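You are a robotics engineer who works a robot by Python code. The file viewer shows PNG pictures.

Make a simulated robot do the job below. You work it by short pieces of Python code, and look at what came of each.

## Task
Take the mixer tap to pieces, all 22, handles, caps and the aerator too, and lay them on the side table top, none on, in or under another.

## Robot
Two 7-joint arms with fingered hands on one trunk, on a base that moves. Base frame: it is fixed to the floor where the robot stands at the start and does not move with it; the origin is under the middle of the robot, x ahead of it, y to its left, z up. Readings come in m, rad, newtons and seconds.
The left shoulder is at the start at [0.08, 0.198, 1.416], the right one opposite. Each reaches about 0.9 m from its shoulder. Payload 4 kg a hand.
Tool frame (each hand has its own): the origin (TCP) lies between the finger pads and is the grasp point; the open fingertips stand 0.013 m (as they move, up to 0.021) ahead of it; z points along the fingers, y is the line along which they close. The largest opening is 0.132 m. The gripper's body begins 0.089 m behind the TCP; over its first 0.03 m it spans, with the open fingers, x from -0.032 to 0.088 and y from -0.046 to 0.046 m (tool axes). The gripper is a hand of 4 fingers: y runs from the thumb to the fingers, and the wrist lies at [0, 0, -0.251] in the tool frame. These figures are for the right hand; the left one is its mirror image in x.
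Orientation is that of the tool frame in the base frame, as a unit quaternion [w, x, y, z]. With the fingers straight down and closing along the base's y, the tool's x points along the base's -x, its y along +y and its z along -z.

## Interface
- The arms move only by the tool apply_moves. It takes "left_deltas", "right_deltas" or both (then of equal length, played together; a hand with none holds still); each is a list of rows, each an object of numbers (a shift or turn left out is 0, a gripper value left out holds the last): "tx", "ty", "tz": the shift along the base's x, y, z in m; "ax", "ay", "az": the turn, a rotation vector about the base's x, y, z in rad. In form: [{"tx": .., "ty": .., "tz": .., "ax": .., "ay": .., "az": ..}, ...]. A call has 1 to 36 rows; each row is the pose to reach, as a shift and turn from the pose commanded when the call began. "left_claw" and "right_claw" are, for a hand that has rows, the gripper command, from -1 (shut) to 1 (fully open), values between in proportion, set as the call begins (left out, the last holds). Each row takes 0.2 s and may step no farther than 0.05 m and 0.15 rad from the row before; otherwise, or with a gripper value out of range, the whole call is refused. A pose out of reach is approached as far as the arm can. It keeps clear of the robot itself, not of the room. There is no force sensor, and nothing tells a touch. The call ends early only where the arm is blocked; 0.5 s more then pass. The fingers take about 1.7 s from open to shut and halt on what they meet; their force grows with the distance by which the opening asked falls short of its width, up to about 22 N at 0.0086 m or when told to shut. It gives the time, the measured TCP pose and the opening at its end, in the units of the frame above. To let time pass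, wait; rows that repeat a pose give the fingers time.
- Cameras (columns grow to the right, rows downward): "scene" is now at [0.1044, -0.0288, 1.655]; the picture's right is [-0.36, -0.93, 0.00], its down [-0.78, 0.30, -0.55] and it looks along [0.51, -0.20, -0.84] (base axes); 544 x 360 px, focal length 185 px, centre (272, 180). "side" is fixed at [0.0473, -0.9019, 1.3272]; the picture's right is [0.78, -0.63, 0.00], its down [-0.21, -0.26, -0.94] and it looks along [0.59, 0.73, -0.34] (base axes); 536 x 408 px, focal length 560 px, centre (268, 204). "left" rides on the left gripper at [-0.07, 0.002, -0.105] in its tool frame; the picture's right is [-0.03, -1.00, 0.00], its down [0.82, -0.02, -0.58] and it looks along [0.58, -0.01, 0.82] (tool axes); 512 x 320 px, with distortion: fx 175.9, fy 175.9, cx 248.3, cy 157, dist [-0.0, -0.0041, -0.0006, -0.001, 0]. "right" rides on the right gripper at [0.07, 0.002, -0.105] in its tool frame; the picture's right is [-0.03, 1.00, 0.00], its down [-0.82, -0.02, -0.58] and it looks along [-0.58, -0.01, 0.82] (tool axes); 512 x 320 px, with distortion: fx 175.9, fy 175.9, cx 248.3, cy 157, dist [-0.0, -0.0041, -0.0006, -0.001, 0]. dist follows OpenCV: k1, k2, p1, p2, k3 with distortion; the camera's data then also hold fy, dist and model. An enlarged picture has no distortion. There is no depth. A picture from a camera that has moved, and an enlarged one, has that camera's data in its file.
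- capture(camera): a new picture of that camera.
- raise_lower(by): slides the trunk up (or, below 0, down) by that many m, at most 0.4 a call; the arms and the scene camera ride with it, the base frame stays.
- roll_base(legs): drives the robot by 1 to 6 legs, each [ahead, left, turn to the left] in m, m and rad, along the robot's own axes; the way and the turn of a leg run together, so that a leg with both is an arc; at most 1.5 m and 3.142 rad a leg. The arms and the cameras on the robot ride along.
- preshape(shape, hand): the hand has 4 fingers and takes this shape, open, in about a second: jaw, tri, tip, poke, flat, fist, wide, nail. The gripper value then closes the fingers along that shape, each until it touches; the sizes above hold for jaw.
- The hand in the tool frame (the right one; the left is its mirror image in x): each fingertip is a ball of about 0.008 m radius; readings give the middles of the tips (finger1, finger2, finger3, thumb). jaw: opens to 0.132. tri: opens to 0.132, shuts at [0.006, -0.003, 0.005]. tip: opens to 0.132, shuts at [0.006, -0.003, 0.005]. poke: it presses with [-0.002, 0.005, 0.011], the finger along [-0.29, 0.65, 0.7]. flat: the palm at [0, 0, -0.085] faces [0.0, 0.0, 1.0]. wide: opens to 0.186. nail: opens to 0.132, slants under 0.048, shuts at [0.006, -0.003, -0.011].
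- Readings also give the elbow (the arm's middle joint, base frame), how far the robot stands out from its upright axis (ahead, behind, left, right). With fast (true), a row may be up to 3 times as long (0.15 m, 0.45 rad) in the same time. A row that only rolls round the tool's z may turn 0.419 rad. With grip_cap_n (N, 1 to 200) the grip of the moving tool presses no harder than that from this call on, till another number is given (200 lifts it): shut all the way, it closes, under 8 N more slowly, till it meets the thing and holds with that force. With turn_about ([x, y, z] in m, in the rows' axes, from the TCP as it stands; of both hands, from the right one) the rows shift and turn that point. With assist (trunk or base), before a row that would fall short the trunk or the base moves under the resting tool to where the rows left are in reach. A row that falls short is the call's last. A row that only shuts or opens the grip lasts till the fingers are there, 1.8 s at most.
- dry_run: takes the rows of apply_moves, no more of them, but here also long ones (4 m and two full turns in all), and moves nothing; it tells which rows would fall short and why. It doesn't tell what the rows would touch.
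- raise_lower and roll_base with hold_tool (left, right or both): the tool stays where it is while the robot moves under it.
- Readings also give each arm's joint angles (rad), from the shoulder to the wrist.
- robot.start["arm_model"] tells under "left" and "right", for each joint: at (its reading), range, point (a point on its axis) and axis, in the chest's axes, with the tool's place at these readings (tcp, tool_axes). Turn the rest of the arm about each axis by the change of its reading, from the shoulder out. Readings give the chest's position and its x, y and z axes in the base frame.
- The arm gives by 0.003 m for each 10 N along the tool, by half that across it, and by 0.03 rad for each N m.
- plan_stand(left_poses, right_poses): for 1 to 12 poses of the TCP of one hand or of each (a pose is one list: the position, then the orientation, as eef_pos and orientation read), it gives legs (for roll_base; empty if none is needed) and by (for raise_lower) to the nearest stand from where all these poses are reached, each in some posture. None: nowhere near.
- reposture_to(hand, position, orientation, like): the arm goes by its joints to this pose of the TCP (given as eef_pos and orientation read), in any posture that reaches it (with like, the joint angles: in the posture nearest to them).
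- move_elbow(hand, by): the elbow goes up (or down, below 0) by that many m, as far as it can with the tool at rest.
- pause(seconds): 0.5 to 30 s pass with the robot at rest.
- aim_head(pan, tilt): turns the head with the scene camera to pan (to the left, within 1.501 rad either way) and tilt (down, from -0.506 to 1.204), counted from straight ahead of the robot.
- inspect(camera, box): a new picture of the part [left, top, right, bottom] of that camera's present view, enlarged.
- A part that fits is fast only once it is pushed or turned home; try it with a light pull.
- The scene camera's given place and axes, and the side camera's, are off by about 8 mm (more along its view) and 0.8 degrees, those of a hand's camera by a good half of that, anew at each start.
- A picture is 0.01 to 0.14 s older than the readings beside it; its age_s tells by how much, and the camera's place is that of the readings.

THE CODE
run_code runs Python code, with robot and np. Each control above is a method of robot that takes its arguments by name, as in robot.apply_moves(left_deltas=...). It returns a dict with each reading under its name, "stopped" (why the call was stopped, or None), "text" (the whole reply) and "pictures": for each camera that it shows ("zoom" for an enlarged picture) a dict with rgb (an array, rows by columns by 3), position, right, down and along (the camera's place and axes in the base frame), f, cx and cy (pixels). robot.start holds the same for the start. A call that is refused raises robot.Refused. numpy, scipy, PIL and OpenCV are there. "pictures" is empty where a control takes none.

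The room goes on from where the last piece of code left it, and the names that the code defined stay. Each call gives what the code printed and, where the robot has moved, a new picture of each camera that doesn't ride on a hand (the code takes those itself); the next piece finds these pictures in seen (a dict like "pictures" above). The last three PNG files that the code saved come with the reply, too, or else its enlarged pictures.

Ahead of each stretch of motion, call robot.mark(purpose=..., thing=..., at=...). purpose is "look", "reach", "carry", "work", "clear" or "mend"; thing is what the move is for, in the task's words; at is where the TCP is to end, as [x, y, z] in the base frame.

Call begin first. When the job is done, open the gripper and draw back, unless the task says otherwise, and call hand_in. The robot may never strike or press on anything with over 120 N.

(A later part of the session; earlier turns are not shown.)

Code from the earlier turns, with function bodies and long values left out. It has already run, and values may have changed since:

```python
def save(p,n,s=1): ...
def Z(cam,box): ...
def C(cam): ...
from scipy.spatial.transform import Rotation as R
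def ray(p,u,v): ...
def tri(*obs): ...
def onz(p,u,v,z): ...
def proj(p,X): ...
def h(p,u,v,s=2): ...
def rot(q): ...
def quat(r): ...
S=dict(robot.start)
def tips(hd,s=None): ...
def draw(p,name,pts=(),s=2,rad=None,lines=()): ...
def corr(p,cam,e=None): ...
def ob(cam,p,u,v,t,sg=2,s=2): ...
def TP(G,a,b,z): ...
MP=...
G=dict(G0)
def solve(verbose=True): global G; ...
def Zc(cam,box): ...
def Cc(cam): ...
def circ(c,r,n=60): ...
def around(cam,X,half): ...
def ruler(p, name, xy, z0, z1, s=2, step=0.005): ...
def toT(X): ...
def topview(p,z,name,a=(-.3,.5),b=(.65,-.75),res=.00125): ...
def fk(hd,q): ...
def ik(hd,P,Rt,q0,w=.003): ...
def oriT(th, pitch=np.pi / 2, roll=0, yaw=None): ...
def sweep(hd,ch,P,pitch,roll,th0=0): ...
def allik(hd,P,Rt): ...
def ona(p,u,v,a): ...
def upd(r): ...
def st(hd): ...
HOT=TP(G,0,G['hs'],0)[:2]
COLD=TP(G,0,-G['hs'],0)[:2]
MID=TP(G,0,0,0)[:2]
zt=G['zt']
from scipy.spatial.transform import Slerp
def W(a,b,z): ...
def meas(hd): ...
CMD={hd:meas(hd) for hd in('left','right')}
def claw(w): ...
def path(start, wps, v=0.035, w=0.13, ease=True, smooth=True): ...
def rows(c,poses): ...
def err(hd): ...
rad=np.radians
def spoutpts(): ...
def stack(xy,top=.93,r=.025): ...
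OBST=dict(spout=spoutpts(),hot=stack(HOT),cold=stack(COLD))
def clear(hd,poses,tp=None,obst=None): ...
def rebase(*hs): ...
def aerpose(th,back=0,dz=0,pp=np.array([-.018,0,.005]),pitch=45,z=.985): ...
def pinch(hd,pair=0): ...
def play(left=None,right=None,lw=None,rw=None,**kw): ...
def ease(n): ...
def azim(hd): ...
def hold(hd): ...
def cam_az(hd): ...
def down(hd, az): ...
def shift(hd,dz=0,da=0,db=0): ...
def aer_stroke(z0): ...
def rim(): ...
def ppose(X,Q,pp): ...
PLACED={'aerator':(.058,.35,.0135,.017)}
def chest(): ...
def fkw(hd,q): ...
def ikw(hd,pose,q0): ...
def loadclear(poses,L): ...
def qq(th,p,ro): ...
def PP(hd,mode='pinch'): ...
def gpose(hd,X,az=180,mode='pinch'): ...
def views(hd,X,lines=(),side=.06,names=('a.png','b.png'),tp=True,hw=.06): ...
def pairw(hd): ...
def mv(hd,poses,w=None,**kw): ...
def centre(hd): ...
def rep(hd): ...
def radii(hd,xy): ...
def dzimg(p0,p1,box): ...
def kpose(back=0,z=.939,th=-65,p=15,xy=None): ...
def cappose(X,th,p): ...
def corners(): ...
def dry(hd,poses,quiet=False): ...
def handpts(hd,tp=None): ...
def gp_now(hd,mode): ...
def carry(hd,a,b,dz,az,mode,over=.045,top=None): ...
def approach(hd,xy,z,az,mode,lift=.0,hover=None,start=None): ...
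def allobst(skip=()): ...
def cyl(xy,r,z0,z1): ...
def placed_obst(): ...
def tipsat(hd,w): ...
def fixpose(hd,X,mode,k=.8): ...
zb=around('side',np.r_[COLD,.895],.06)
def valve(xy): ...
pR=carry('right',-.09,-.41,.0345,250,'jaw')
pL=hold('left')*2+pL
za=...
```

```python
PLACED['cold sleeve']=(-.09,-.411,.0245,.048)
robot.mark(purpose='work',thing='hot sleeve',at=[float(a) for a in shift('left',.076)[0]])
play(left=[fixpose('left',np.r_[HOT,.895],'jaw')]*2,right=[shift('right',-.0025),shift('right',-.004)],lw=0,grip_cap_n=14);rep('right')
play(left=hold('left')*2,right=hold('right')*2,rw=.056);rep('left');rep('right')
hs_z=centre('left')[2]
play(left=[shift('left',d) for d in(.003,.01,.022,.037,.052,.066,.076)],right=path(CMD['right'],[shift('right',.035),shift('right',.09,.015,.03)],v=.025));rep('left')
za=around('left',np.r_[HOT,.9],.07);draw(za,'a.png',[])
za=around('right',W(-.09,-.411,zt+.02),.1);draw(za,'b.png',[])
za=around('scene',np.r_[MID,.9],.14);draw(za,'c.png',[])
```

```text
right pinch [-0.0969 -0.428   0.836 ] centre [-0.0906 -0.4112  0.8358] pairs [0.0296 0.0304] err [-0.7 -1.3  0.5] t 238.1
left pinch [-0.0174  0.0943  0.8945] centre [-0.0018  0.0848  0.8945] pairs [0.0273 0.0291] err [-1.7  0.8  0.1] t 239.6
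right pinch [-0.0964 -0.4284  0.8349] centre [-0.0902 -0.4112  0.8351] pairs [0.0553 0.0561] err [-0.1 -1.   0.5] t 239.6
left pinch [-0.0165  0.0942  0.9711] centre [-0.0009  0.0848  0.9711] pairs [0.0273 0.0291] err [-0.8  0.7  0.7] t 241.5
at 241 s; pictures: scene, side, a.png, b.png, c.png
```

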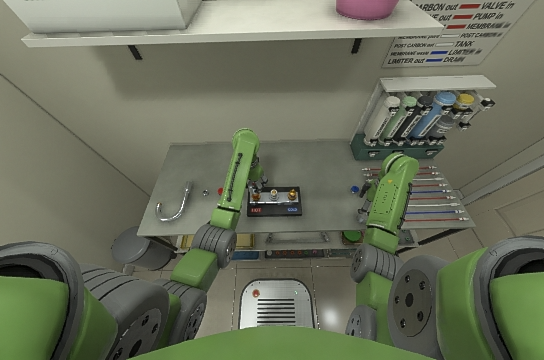

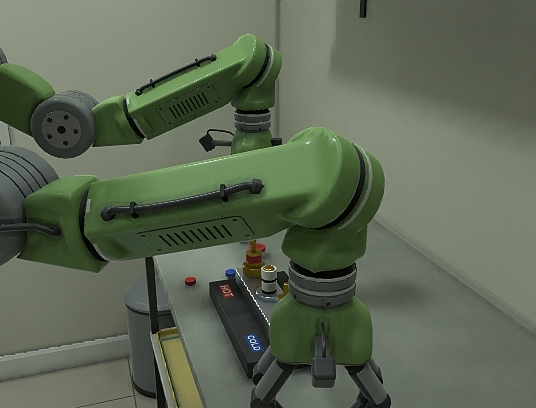

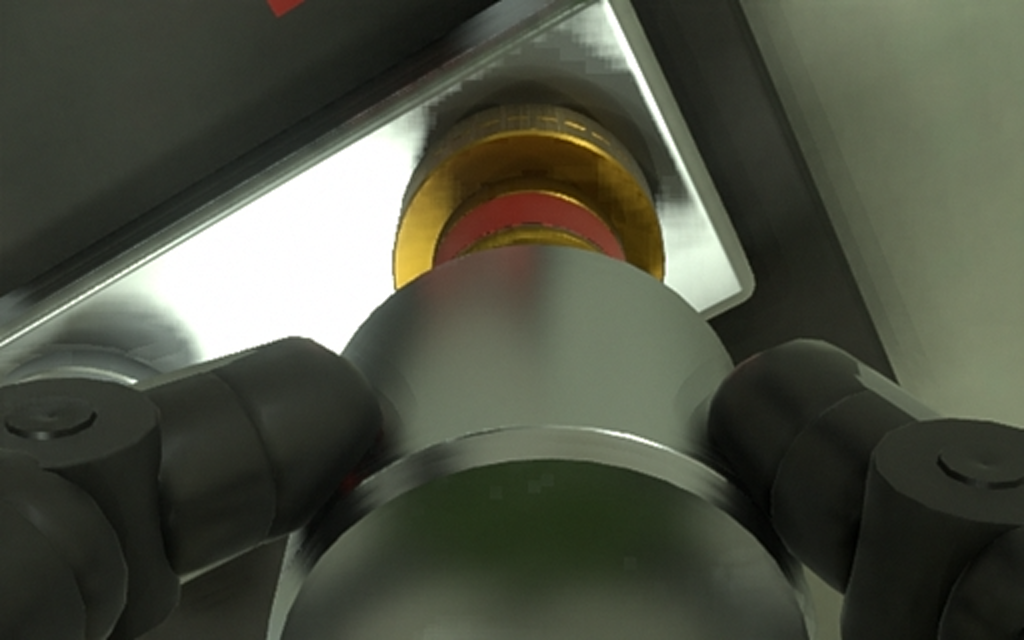

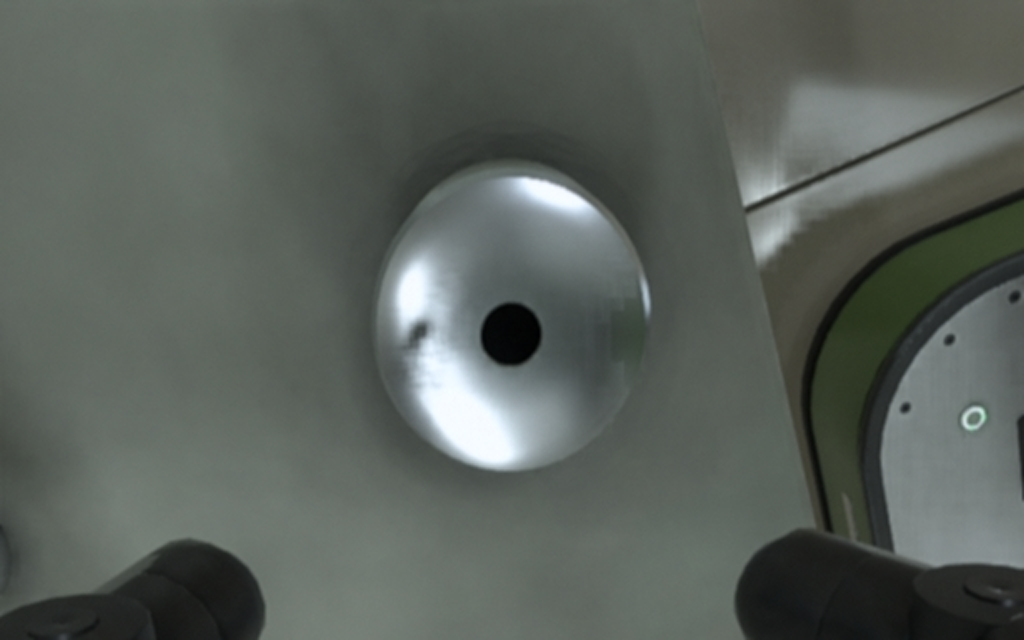

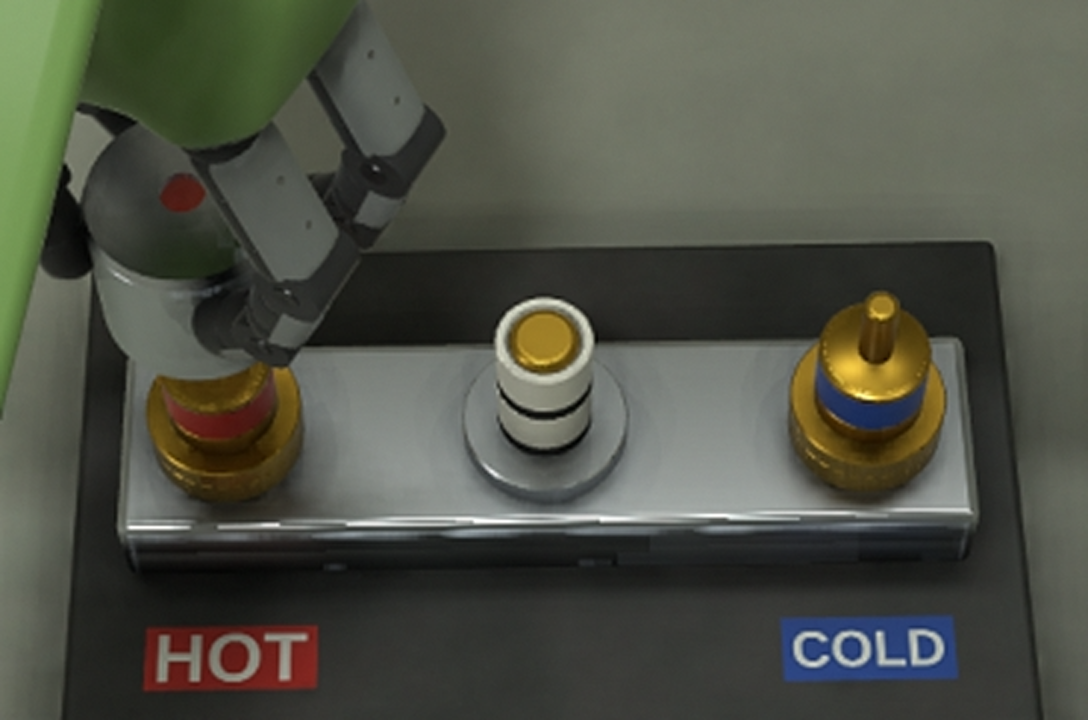

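```python
OBST['hot']=valve(HOT)
pL=carry('left',-.09,.355,hs_z-.861-.0005,150,'jaw')
pR=approach('right',MID,.9045,250,'pinch',hover=.96)
pR=hold('right')+pR
print(len(pR),len(pL),clear('right',pR,tipsat('right',.038),allobst()),clear('left',pL,tipsat('left',.054),allobst()))
if dry('left',pL) and dry('right',pR):
    robot.mark(purpose='carry',thing='hot sleeve',at=[float(a) for a in pL[-1][0]])
    play(left=pL,right=pR,rw=.038);rep('left');rep('right')
    _=views('right',np.r_[MID,.9],[circ(np.r_[MID,.9105],.01225),circ(np.r_[MID,.895],.01225)],side=.05,hw=.06)
    zc=around('side',W(-.09,.16,.815),.07);draw(zc,'c.png',[],lines=[circ(W(-.1,.19,zt+.003),.011),[MP['FL'](G),MP['FLb'](G),MP['FRb'](G)]])
```

```text
18 12 [ 65  75  96 123 144 115  84  54  33  30  35  40  38  31  20  11   7   7] [ 39  39  59  88 117 121 107  85  53  39  30  25]
left every row is in reach
right right hand would fall short: row 12, 13, 14, 15, 16, 17, 18 (row 12: the arm would meet the other arm; short by 0.011 m and 0.0 rad; no clear posture reaches the last pose from here; it does with the base 0.1 m ahead and 0.0 to the left; it does with the tool
at 241 s; pictures: scene, side
```

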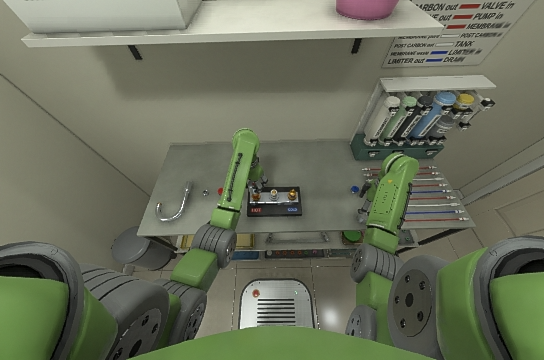

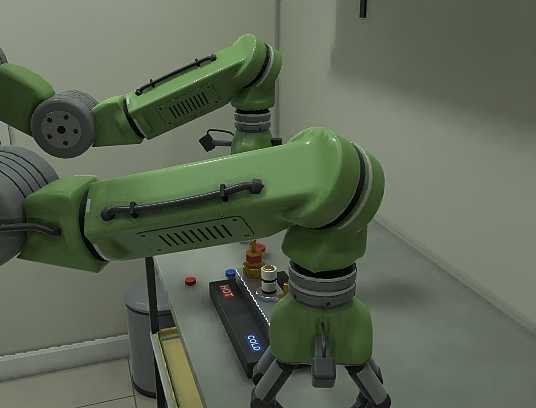

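```python
def dry2(pL,pR):
    n=max(len(pL),len(pR));pL=list(pL)+[pL[-1]]*(n-len(pL));pR=list(pR)+[pR[-1]]*(n-len(pR))
    k=max(1,int(np.ceil(n/36)))
    t=robot.dry_run(left_deltas=rows(CMD['left'],pL[::-1][::k][::-1]),right_deltas=rows(CMD['right'],pR[::-1][::k][::-1]))['text']
    ok='fall short' not in t
    gap=min(np.linalg.norm((a[0]-b[0])[:2]) for a,b in zip(pL,pR))
    print('ok' if ok else t[:500],'gap',round(gap,3));return ok and gap>.2
if dry2(pL,pR):
    robot.mark(purpose='carry',thing='hot sleeve',at=[float(a) for a in pL[-1][0]])
    play(left=pL,right=pR,rw=.038);rep('left');rep('right')
    _=views('right',np.r_[MID,.9],[circ(np.r_[MID,.9105],.01225),circ(np.r_[MID,.895],.01225)],side=.05,hw=.06)
    zc=around('side',W(-.09,.25,.815),.11);draw(zc,'c.png',[],lines=[circ(W(-.1,.19,zt+.003),.011),circ(W(-.09,.355,zt),.0245),[MP['FL'](G),MP['FLb'](G),MP['FRb'](G)]])
```

```text
ok gap 0.351
left pinch [-0.1064  0.364   0.8363] centre [-0.0908  0.3545  0.8365] pairs [0.0274 0.029 ] err [-0.4 -0.7 -1.1] t 246.3
right pinch [-0.0017 -0.0003  0.9058] centre [0.0046 0.0168 0.9057] pairs [0.0379 0.0383] err [-1.3  0.1  1.1] t 246.3
at 246 s; pictures: scene, side, a.png, b.png, c.png
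```

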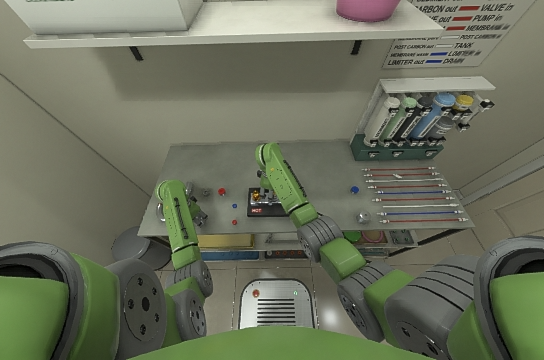

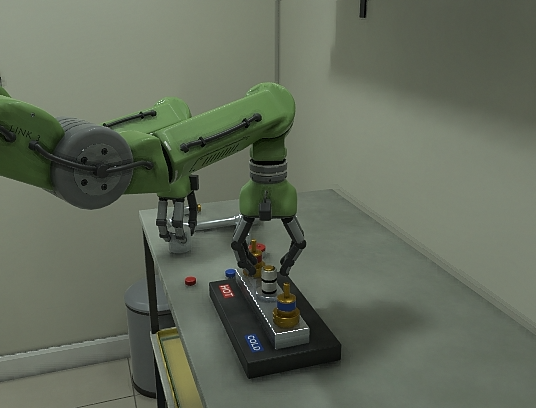

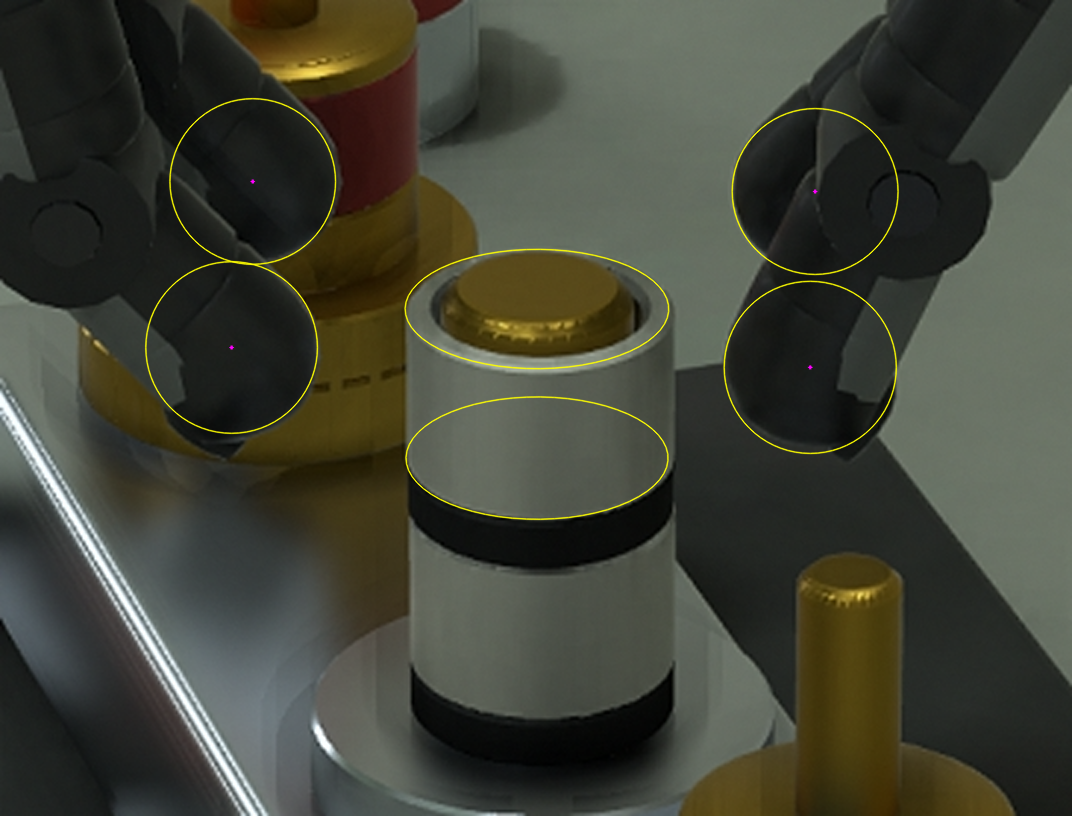

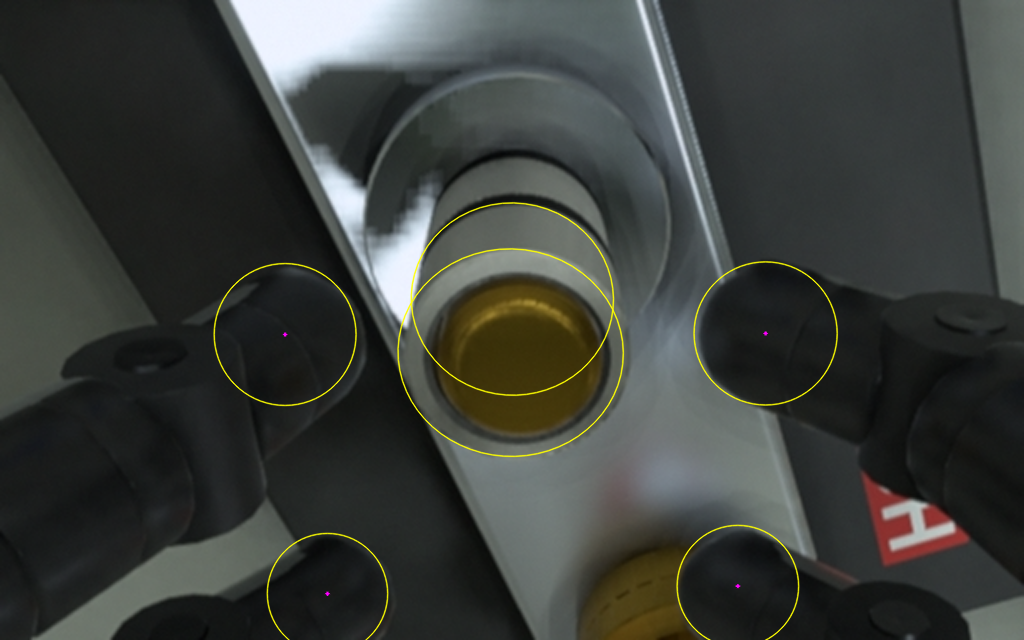

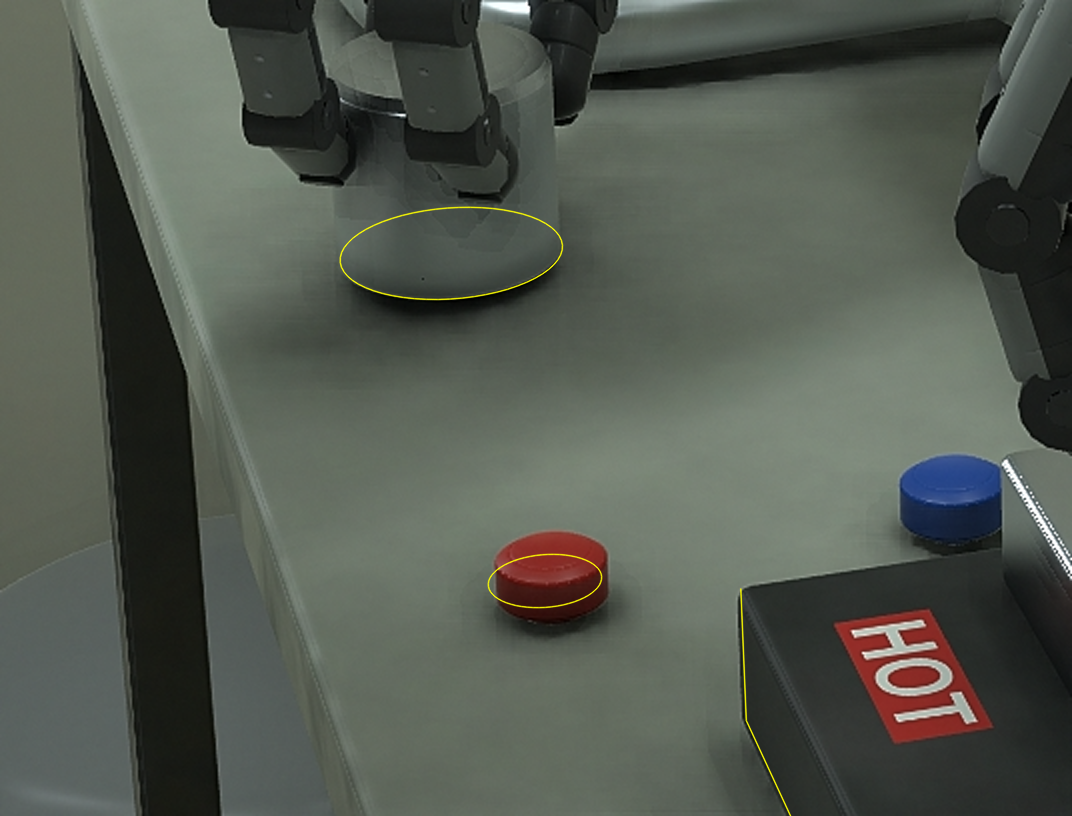

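```python
robot.mark(purpose='work',thing='upper spout bush',at=[float(a) for a in shift('right',.03)[0]])
mv('right',[fixpose('right',np.r_[MID,.9045],'pinch')]*2,0,grip_cap_n=4);rep('right')
play(left=[shift('left',-.002),shift('left',-.004)],right=hold('right')*2,grip_cap_n=4);rep('left');rep('right')
zc=around('side',W(-.09,.355,.815),.06);draw(zc,'c.png',tips('left'),lines=[circ(W(-.09,.355,zt),.0245)])
_=views('right',np.r_[MID,.9],[circ(np.r_[MID,.9105],.01225),circ(np.r_[MID,.895],.01225)],side=.05,hw=.06)
```

```text
right pinch [ 0.001  -0.0012  0.903 ] centre [0.0069 0.0161 0.903 ] pairs [0.0216 0.0174] err [-0.4 -0.7  0.1] t 247.2
left pinch [-0.1078  0.3641  0.8341] centre [-0.0921  0.3547  0.8339] pairs [0.0298 0.0311] err [-1.5 -0.2  0.5] t 248.1
right pinch [ 0.0011 -0.0012  0.9035] centre [0.0069 0.0163 0.9034] pairs [ 0.021 -0.003] err [-0.6 -0.7 -0. ] t 248.1
at 248 s; pictures: scene, side, c.png, a.png, b.png
```

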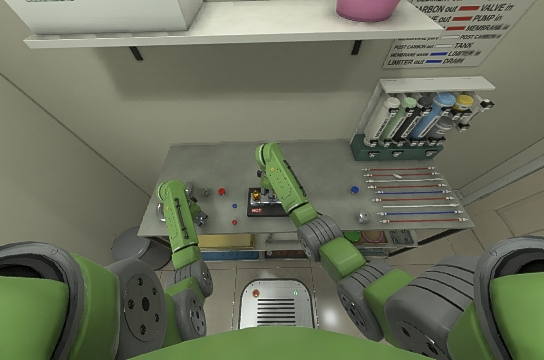

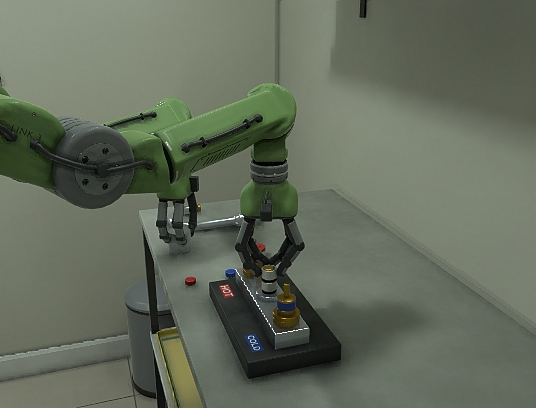

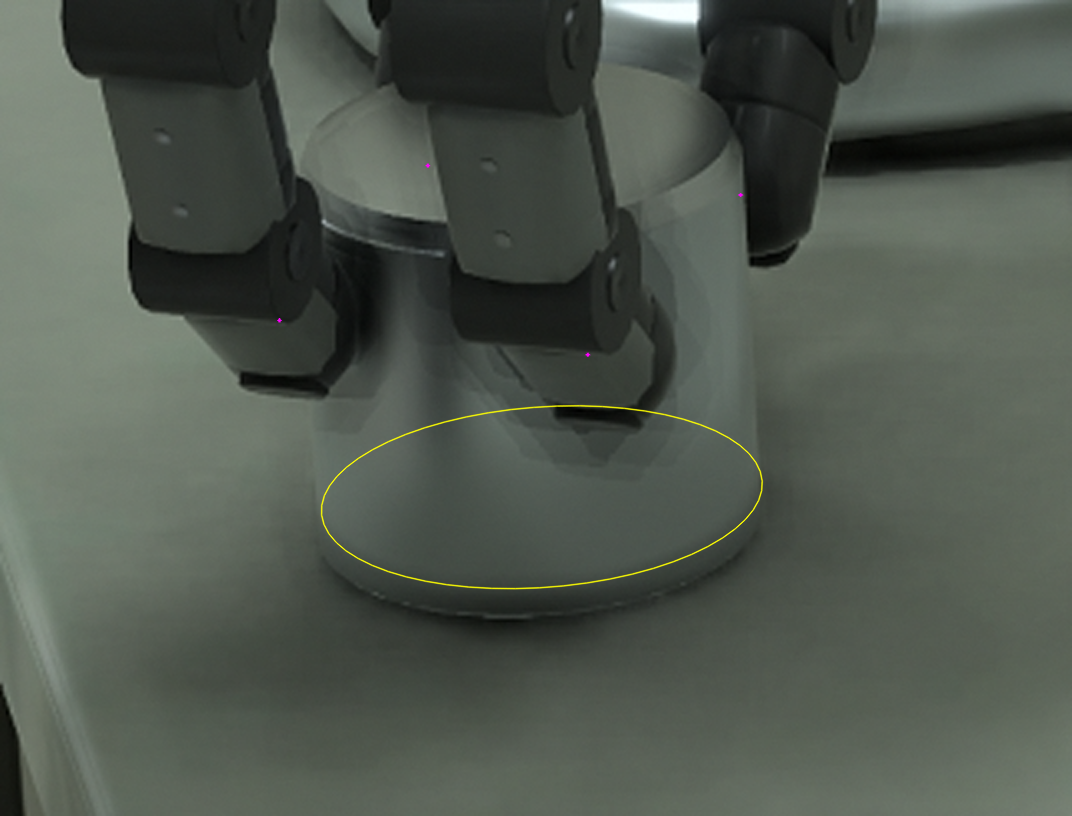

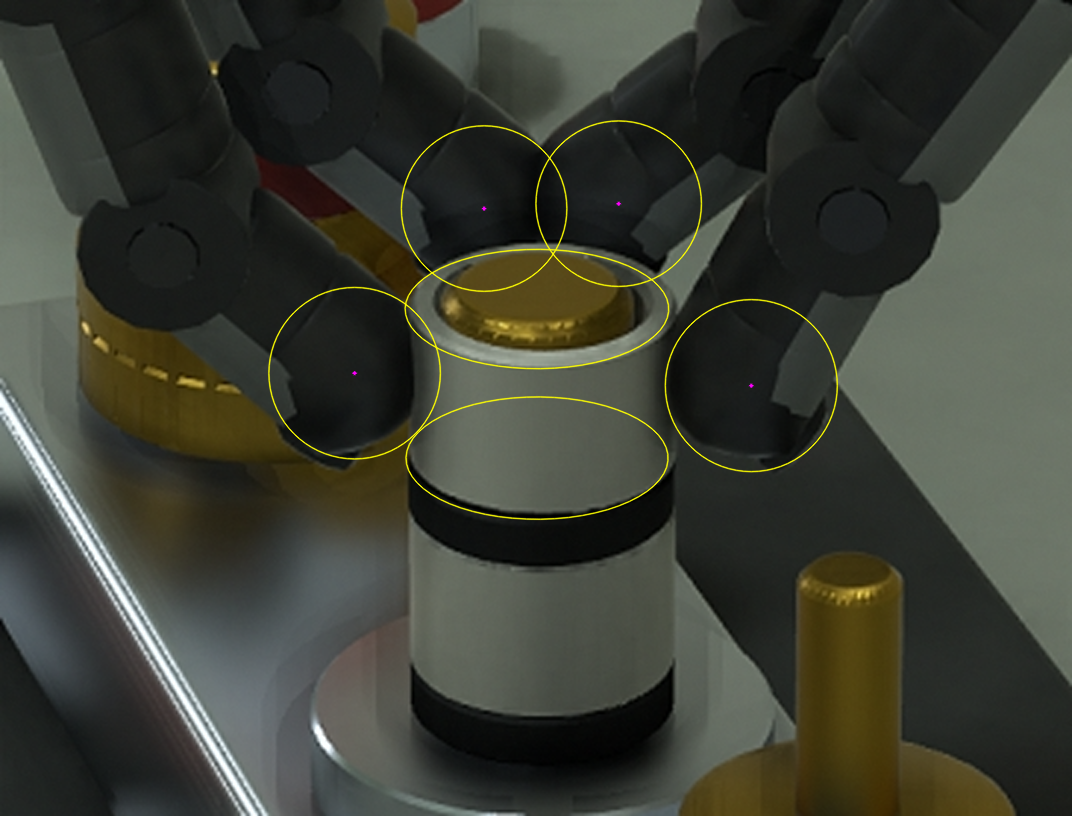

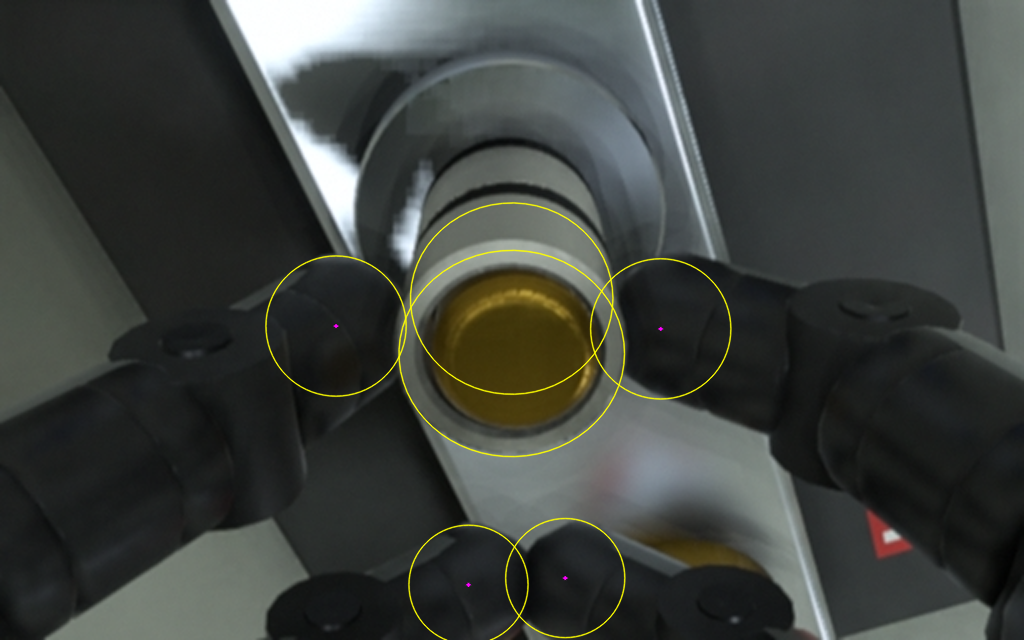

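```python
zt=.801;PLACED['hot sleeve']=(-.091,.355,.0245,.048)
mv('left',hold('left'),.056)
play(left=path(CMD['left'],[shift('left',.035),shift('left',.09,.015,-.03)],v=.025),right=[shift('right',d) for d in(.002,.006,.013,.021,.028)]);rep('right')
zb=around('side',np.r_[MID,.905],.055);ruler(zb,'a.png',MID,.865,.94)
za=around('right',np.r_[MID,.91],.06);draw(za,'b.png',[])
```

```text
right pinch [ 0.0003 -0.0011  0.9324] centre [0.0052 0.0166 0.9323] pairs [ 0.021  -0.0039] err [-1.4 -0.6  0.9] t 251.2
at 251 s; pictures: scene, side, a.png, b.png
```

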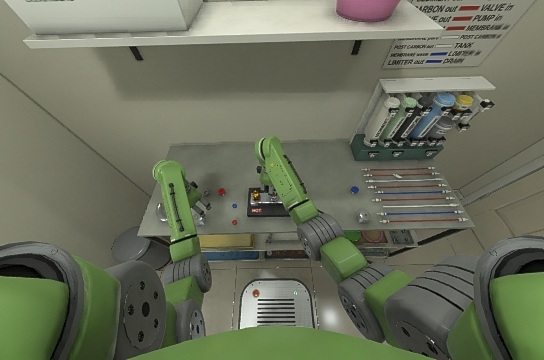

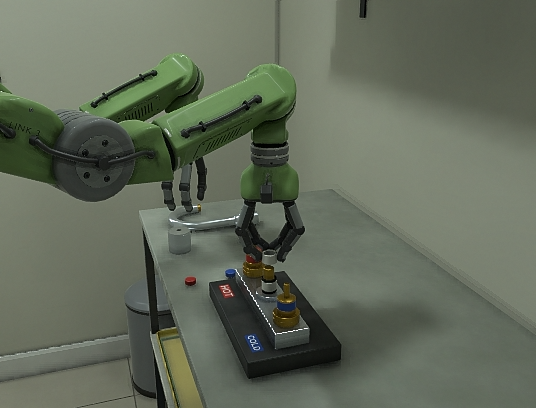

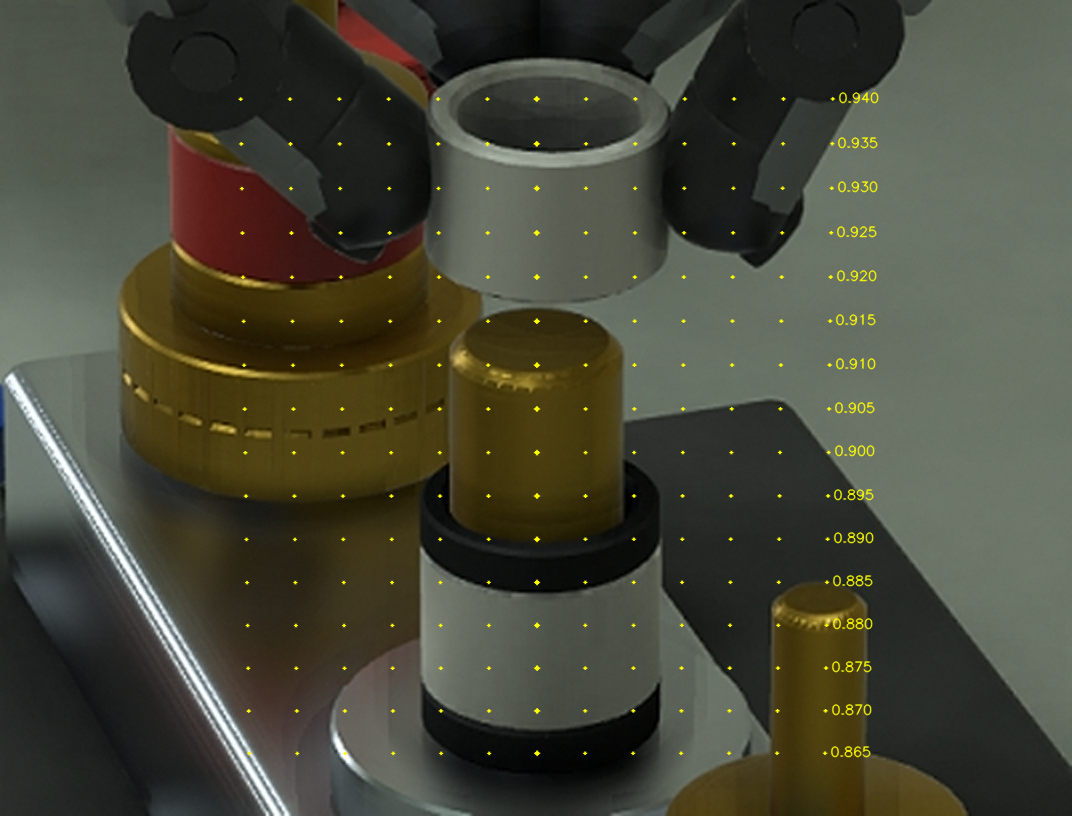

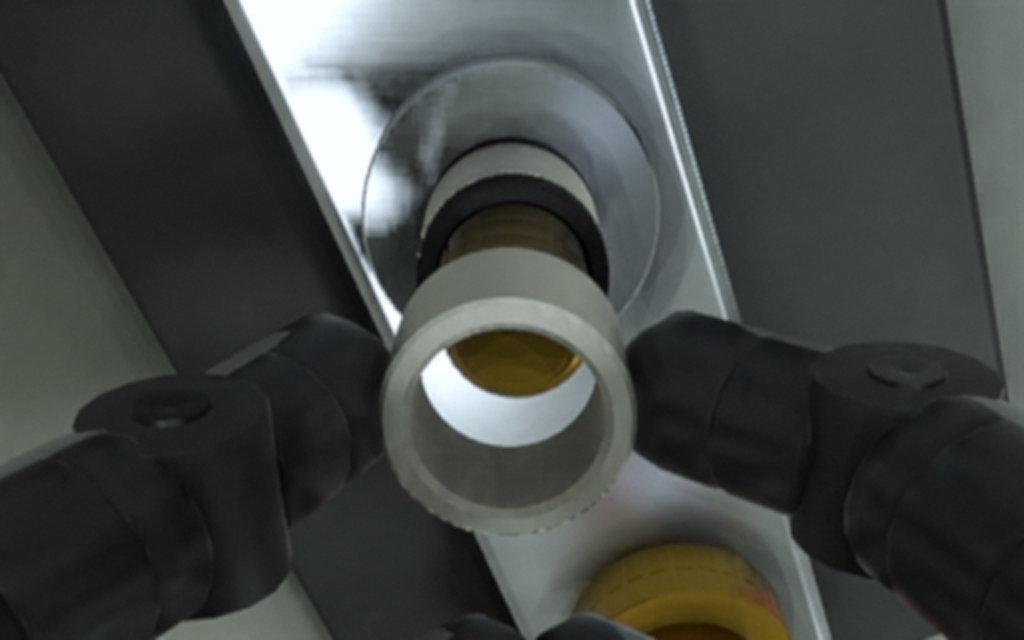

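```python
OBST['mid']=np.vstack([cyl(MID,.021,.861,.869),cyl(MID,.0123,.869,.895),cyl(MID,.009,.89,.912)])
print(S['chest position'],S['trunk travel left (down, up)'])
for zc in (1.39,1.35,1.33):
    ch=np.array([-.514,0,zc]);out=[]
    for a,b,z in((0,.085,.975),(0,-.02,.97),(-.06,.2,.96),(-.09,.27,.93),(.13,.19,.816),(.13,.3,.816),(.125,0,.83)):
        q,e=ik('left',np.array([a,b,z])-ch,oriT(rad(150),np.pi/2,np.pi,0).as_matrix(),np.array([0,0,.7,1,.7,-2.3,-1.6]));out.append((round(e,3),round(q[5],2)))
    print(zc,np.array(out).tolist())
```

```text
[0.0954, -0.0797, 1.3969] [-0.804, 0.036]
1.39 [[0.0, -2.42], [0.0, -2.33], [0.0, -2.48], [0.0, -2.43], [0.005, -1.39], [0.011, -1.37], [0.02, -1.38]]
1.35 [[0.0, -2.51], [0.0, -2.43], [0.0, -2.57], [0.0, -2.55], [0.0, -1.67], [0.0, -1.6], [0.006, -1.5]]
1.33 [[0.0, -2.54], [0.0, -2.47], [0.0, -2.6], [0.0, -2.59], [0.0, -1.78], [0.0, -1.73], [0.001, -1.62]]
at 251 s; pictures: none, as the robot has not moved
```

```python
robot.mark(purpose='carry',thing='upper spout bush',at=[float(a) for a in gpose('right',W(.13,-.335,zt+.01),250)[0]])
off={hd:CMD[hd][0]-meas(hd)[0] for hd in CMD}
r=upd(robot.raise_lower(by=-.065,hold_tool='both'));print(S['chest position'],err('left')[1],err('right')[1])
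for hd in CMD:
    if np.linalg.norm(err(hd)[1])>2.5: rebase(hd)
def carry(hd,a,b,dz,az,mode,over=.045,top=None,pre=None):
    st_=CMD[hd];X0=toT(gp_now(hd,mode));X1=np.array([a,b,zt+dz]);top=top or X0[2]+.003
    Q0=CMD[hd][1];Q1=down(hd,az);sl=Slerp([0,1],R.concatenate([Q0,Q1]));wp=[]
    if pre: wp.append(ppose(W(X0[0],X0[1]+np.sign(b)*.012,pre),Q0,PP(hd,mode)));top=max(top,pre)
    d=np.linalg.norm(X1[:2]-X0[:2]);u=min(.8,max(.5,(.15-abs(X0[1]))/max(1e-3,abs(X1[1]-X0[1]))))
    m=X0+(X1-X0)*u;m[2]=top-.02*(abs(m[1])>.2)
    n=X0+(X1-X0)*.97;n[2]=X1[2]+over
    pp=path(st_,wp+[ppose(W(*m),sl(.6),PP(hd,mode)),ppose(W(*n),Q1,PP(hd,mode)),ppose(W(*X1)+[0,0,.014],Q1,PP(hd,mode))],v=.038)
    return pp+[ppose(W(*X1)+[0,0,e],Q1,PP(hd,mode)) for e in(.005,0)]
def lclear(hd,poses,mode,r,below):
    L_=cyl(np.zeros(2),r,-below,-below+.008);L_[:,:3]=L_[:,:3]*[1,1,-1]+PP(hd,mode);return loadclear(poses,L_)
pR=carry('right',.125,-.335,.0105,250,'pinch',pre=.952)
pL=hold('left')*3+approach('left',MID,.896,150,'pinch',hover=.955)
print(len(pR),len(pL),clear('right',pR,tipsat('right',.036),allobst()),lclear('right',pR,'pinch',.0123,.009),clear('left',pL,tipsat('left',.038),allobst()))
if dry2(pL,pR):
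    play(left=pL,right=pR,lw=.038);rep('left');rep('right')
    _=views('left',np.r_[MID,.895],[circ(np.r_[MID,.89],.01225),circ(np.r_[MID,.895],.01225)],side=.05,hw=.06)
    za=around('right',pinch('right'),.06);draw(za,'c.png',[])
```

```text
[0.0954, -0.0778, 1.3799] [-0.9508 -0.9154  0.6104] [-1.1271 -0.0881  1.1528]
15 19 [ 34  32  22  23  39  63  91 115 107  86  61  30  16   7   2] [ 30  34  21  35  63  95 123 123 106  85  60  29  15   6   1] [ 67  67  67  73  89 112  91  61  36  28  29  24  34  35  28  18  11   9
   7]
right hand would fall short: row 13, 14, 15, 16, 17, 18, 19 (row 13: the arm is stretched; short by 0.004 m and 0.0 rad; the last pose is in reach with the trunk moved by -0.15 m; with assist the robot looks for a place from which the rows are in reach)
left fingertips at the last pose, as now bent (base frame): [[0.543, -0.29, 0.897], [0.566, -0.318, 0.897], [0.622, -0.274, 0.897], [0.6, -0.246, 0.897]]
right fingertips at the last pose, as now bent (base frame): [[0.553, -0.613, 0.813], [0.584 gap 0.328
at 254 s; pictures: scene, side
```

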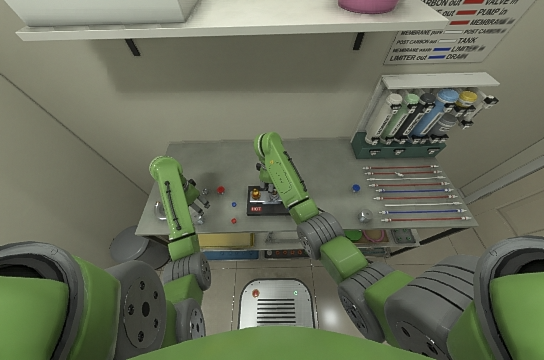

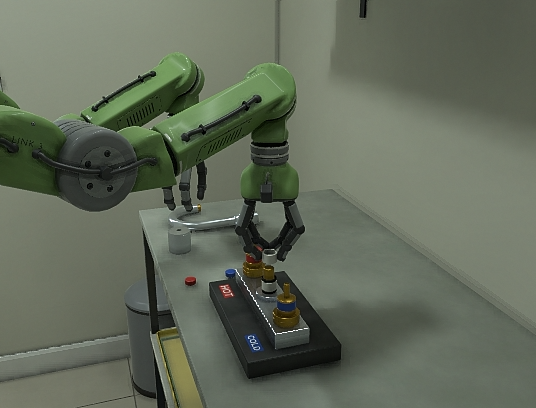

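```python
print(S['trunk travel left (down, up)'],S['text'][-200:])
pR=carry('right',.075,-.33,.0105,250,'pinch',pre=.952)
print(len(pR),len(pL),clear('right',pR,tipsat('right',.036),allobst()))
if dry2(pL,pR):
    robot.mark(purpose='carry',thing='upper spout bush',at=[float(a) for a in pR[-1][0]])
    play(left=pL,right=pR,lw=.038);rep('left');rep('right');print(S['chest position'],S['trunk travel left (down, up)'])
    _=views('left',np.r_[MID,.895],[circ(np.r_[MID,.89],.01225),circ(np.r_[MID,.895],.01225)],side=.05,hw=.06)
    za=around('right',pinch('right'),.06);draw(za,'c.png',[])
```

```text
[-0.79, 0.05] 0.374]
stands out: [0.578, 0.275, 0.4, 0.287]
chest position: [0.0954, -0.0778, 1.3799]
chest axes: [[0.9302, -0.367, -0.0022], [0.367, 0.9302, -0.0009], [0.0024, 0.0, 1.0]]
head pan, tilt: [0.0, 1.0]
14 19 [ 35  32  21  22  33  62  89 111  89  63  31  16   7   2]
ok gap 0.311
left pinch [-0.0013 -0.0007  0.8976] centre [ 0.0144 -0.0096  0.8974] pairs [0.0385 0.0379] err [-1.  -0.5  1.5] t 258.5
right pinch [ 0.0723 -0.332   0.8131] centre [ 0.0776 -0.3145  0.8131] pairs [ 0.0196 -0.0039] err [-2.4 -1.7  1.5] t 258.5
[0.0953, -0.0816, 1.3817] [-0.79, 0.05]
at 259 s; pictures: scene, side, a.png, b.png, c.png
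```

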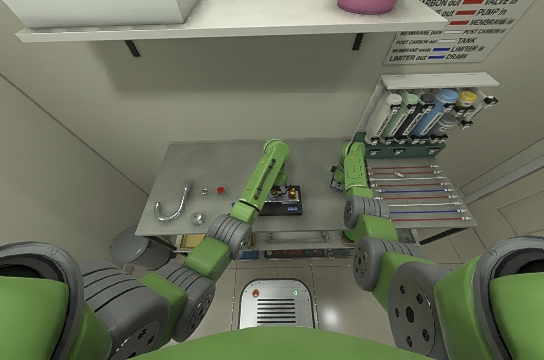

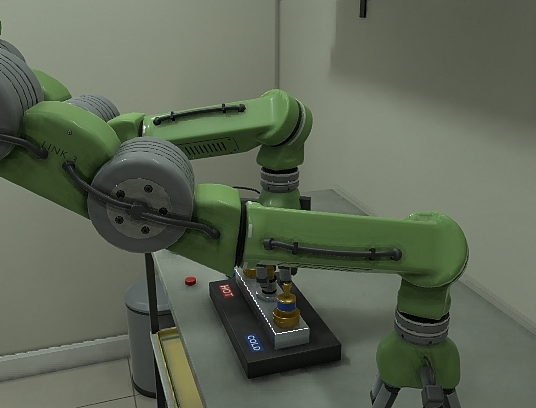

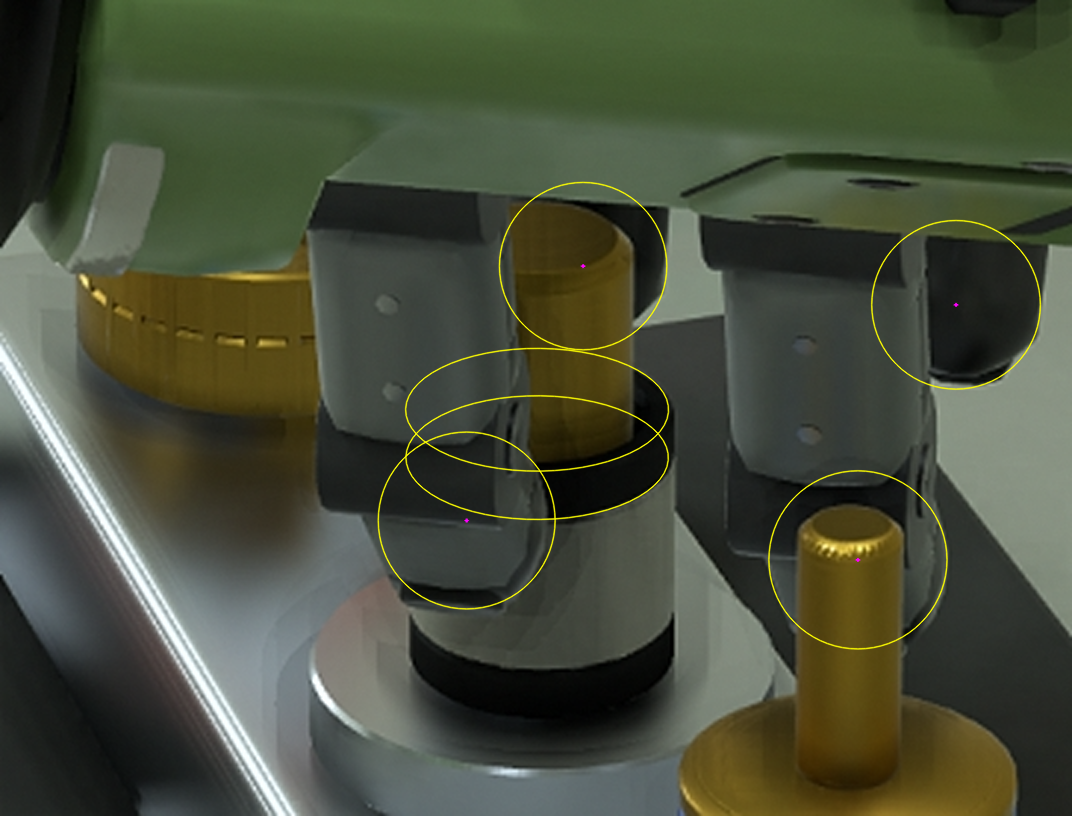

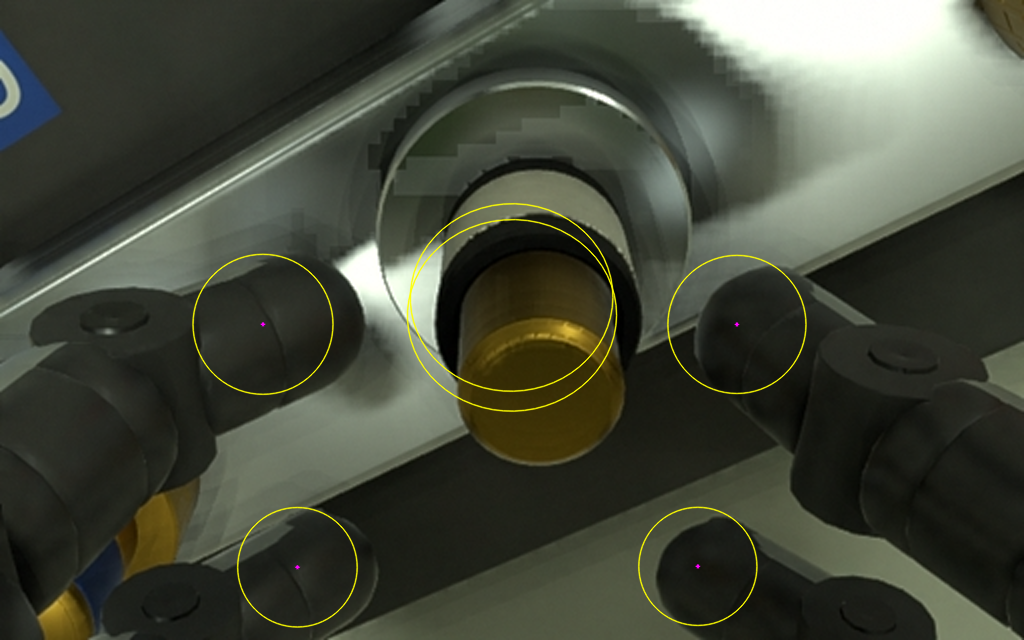

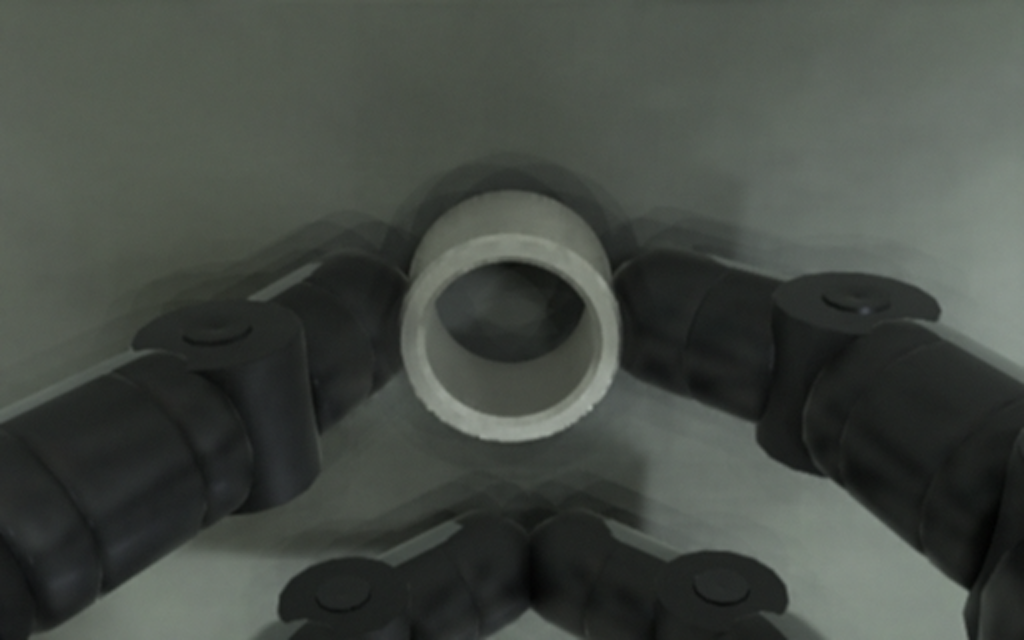

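```python
PLACED['bush1']=(.073,-.332,.0123,.016)
robot.mark(purpose='work',thing='upper spout O-ring',at=[float(a) for a in shift('left',.035)[0]])
play(left=[fixpose('left',np.r_[MID,.8955],'pinch')],right=[shift('right',-.002)]);rep('left');rep('right')
play(left=hold('left')*4,right=hold('right')*4,lw=0,rw=.036,grip_cap_n=4);rep('left')
play(left=[shift('left',d) for d in(.002,.006,.013,.022,.031,.037)],right=path(CMD['right'],[shift('right',.03),shift('right',.1,-.02,.03)],v=.025));rep('left')
zb=around('side',np.r_[MID,.905],.055);ruler(zb,'a.png',MID,.865,.94)
za=around('left',np.r_[MID,.91],.06);draw(za,'b.png',[])
za=around('right',W(.07,-.35,zt),.12);draw(za,'c.png',[])
```

```text
left pinch [0.0004 0.0013 0.8964] centre [ 0.0161 -0.0076  0.8962] pairs [0.0385 0.0379] err [-0.3  0.9  1.9] t 259.2
right pinch [ 0.0744 -0.3308  0.8106] centre [ 0.0796 -0.3133  0.8106] pairs [ 0.0196 -0.0039] err [-0.3 -0.5  1. ] t 259.2
left pinch [0.0004 0.0007 0.8963] centre [ 0.0156 -0.0082  0.8971] pairs [ 0.0181 -0.0058] err [-0.5  1.2  2.1] t 261.0
left pinch [-0.0009 -0.0012  0.9315] centre [ 0.0151 -0.0095  0.9313] pairs [ 0.008  -0.0033] err [-1.2 -0.5  0.5] t 262.7
at 263 s; pictures: scene, side, a.png, b.png, c.png
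```

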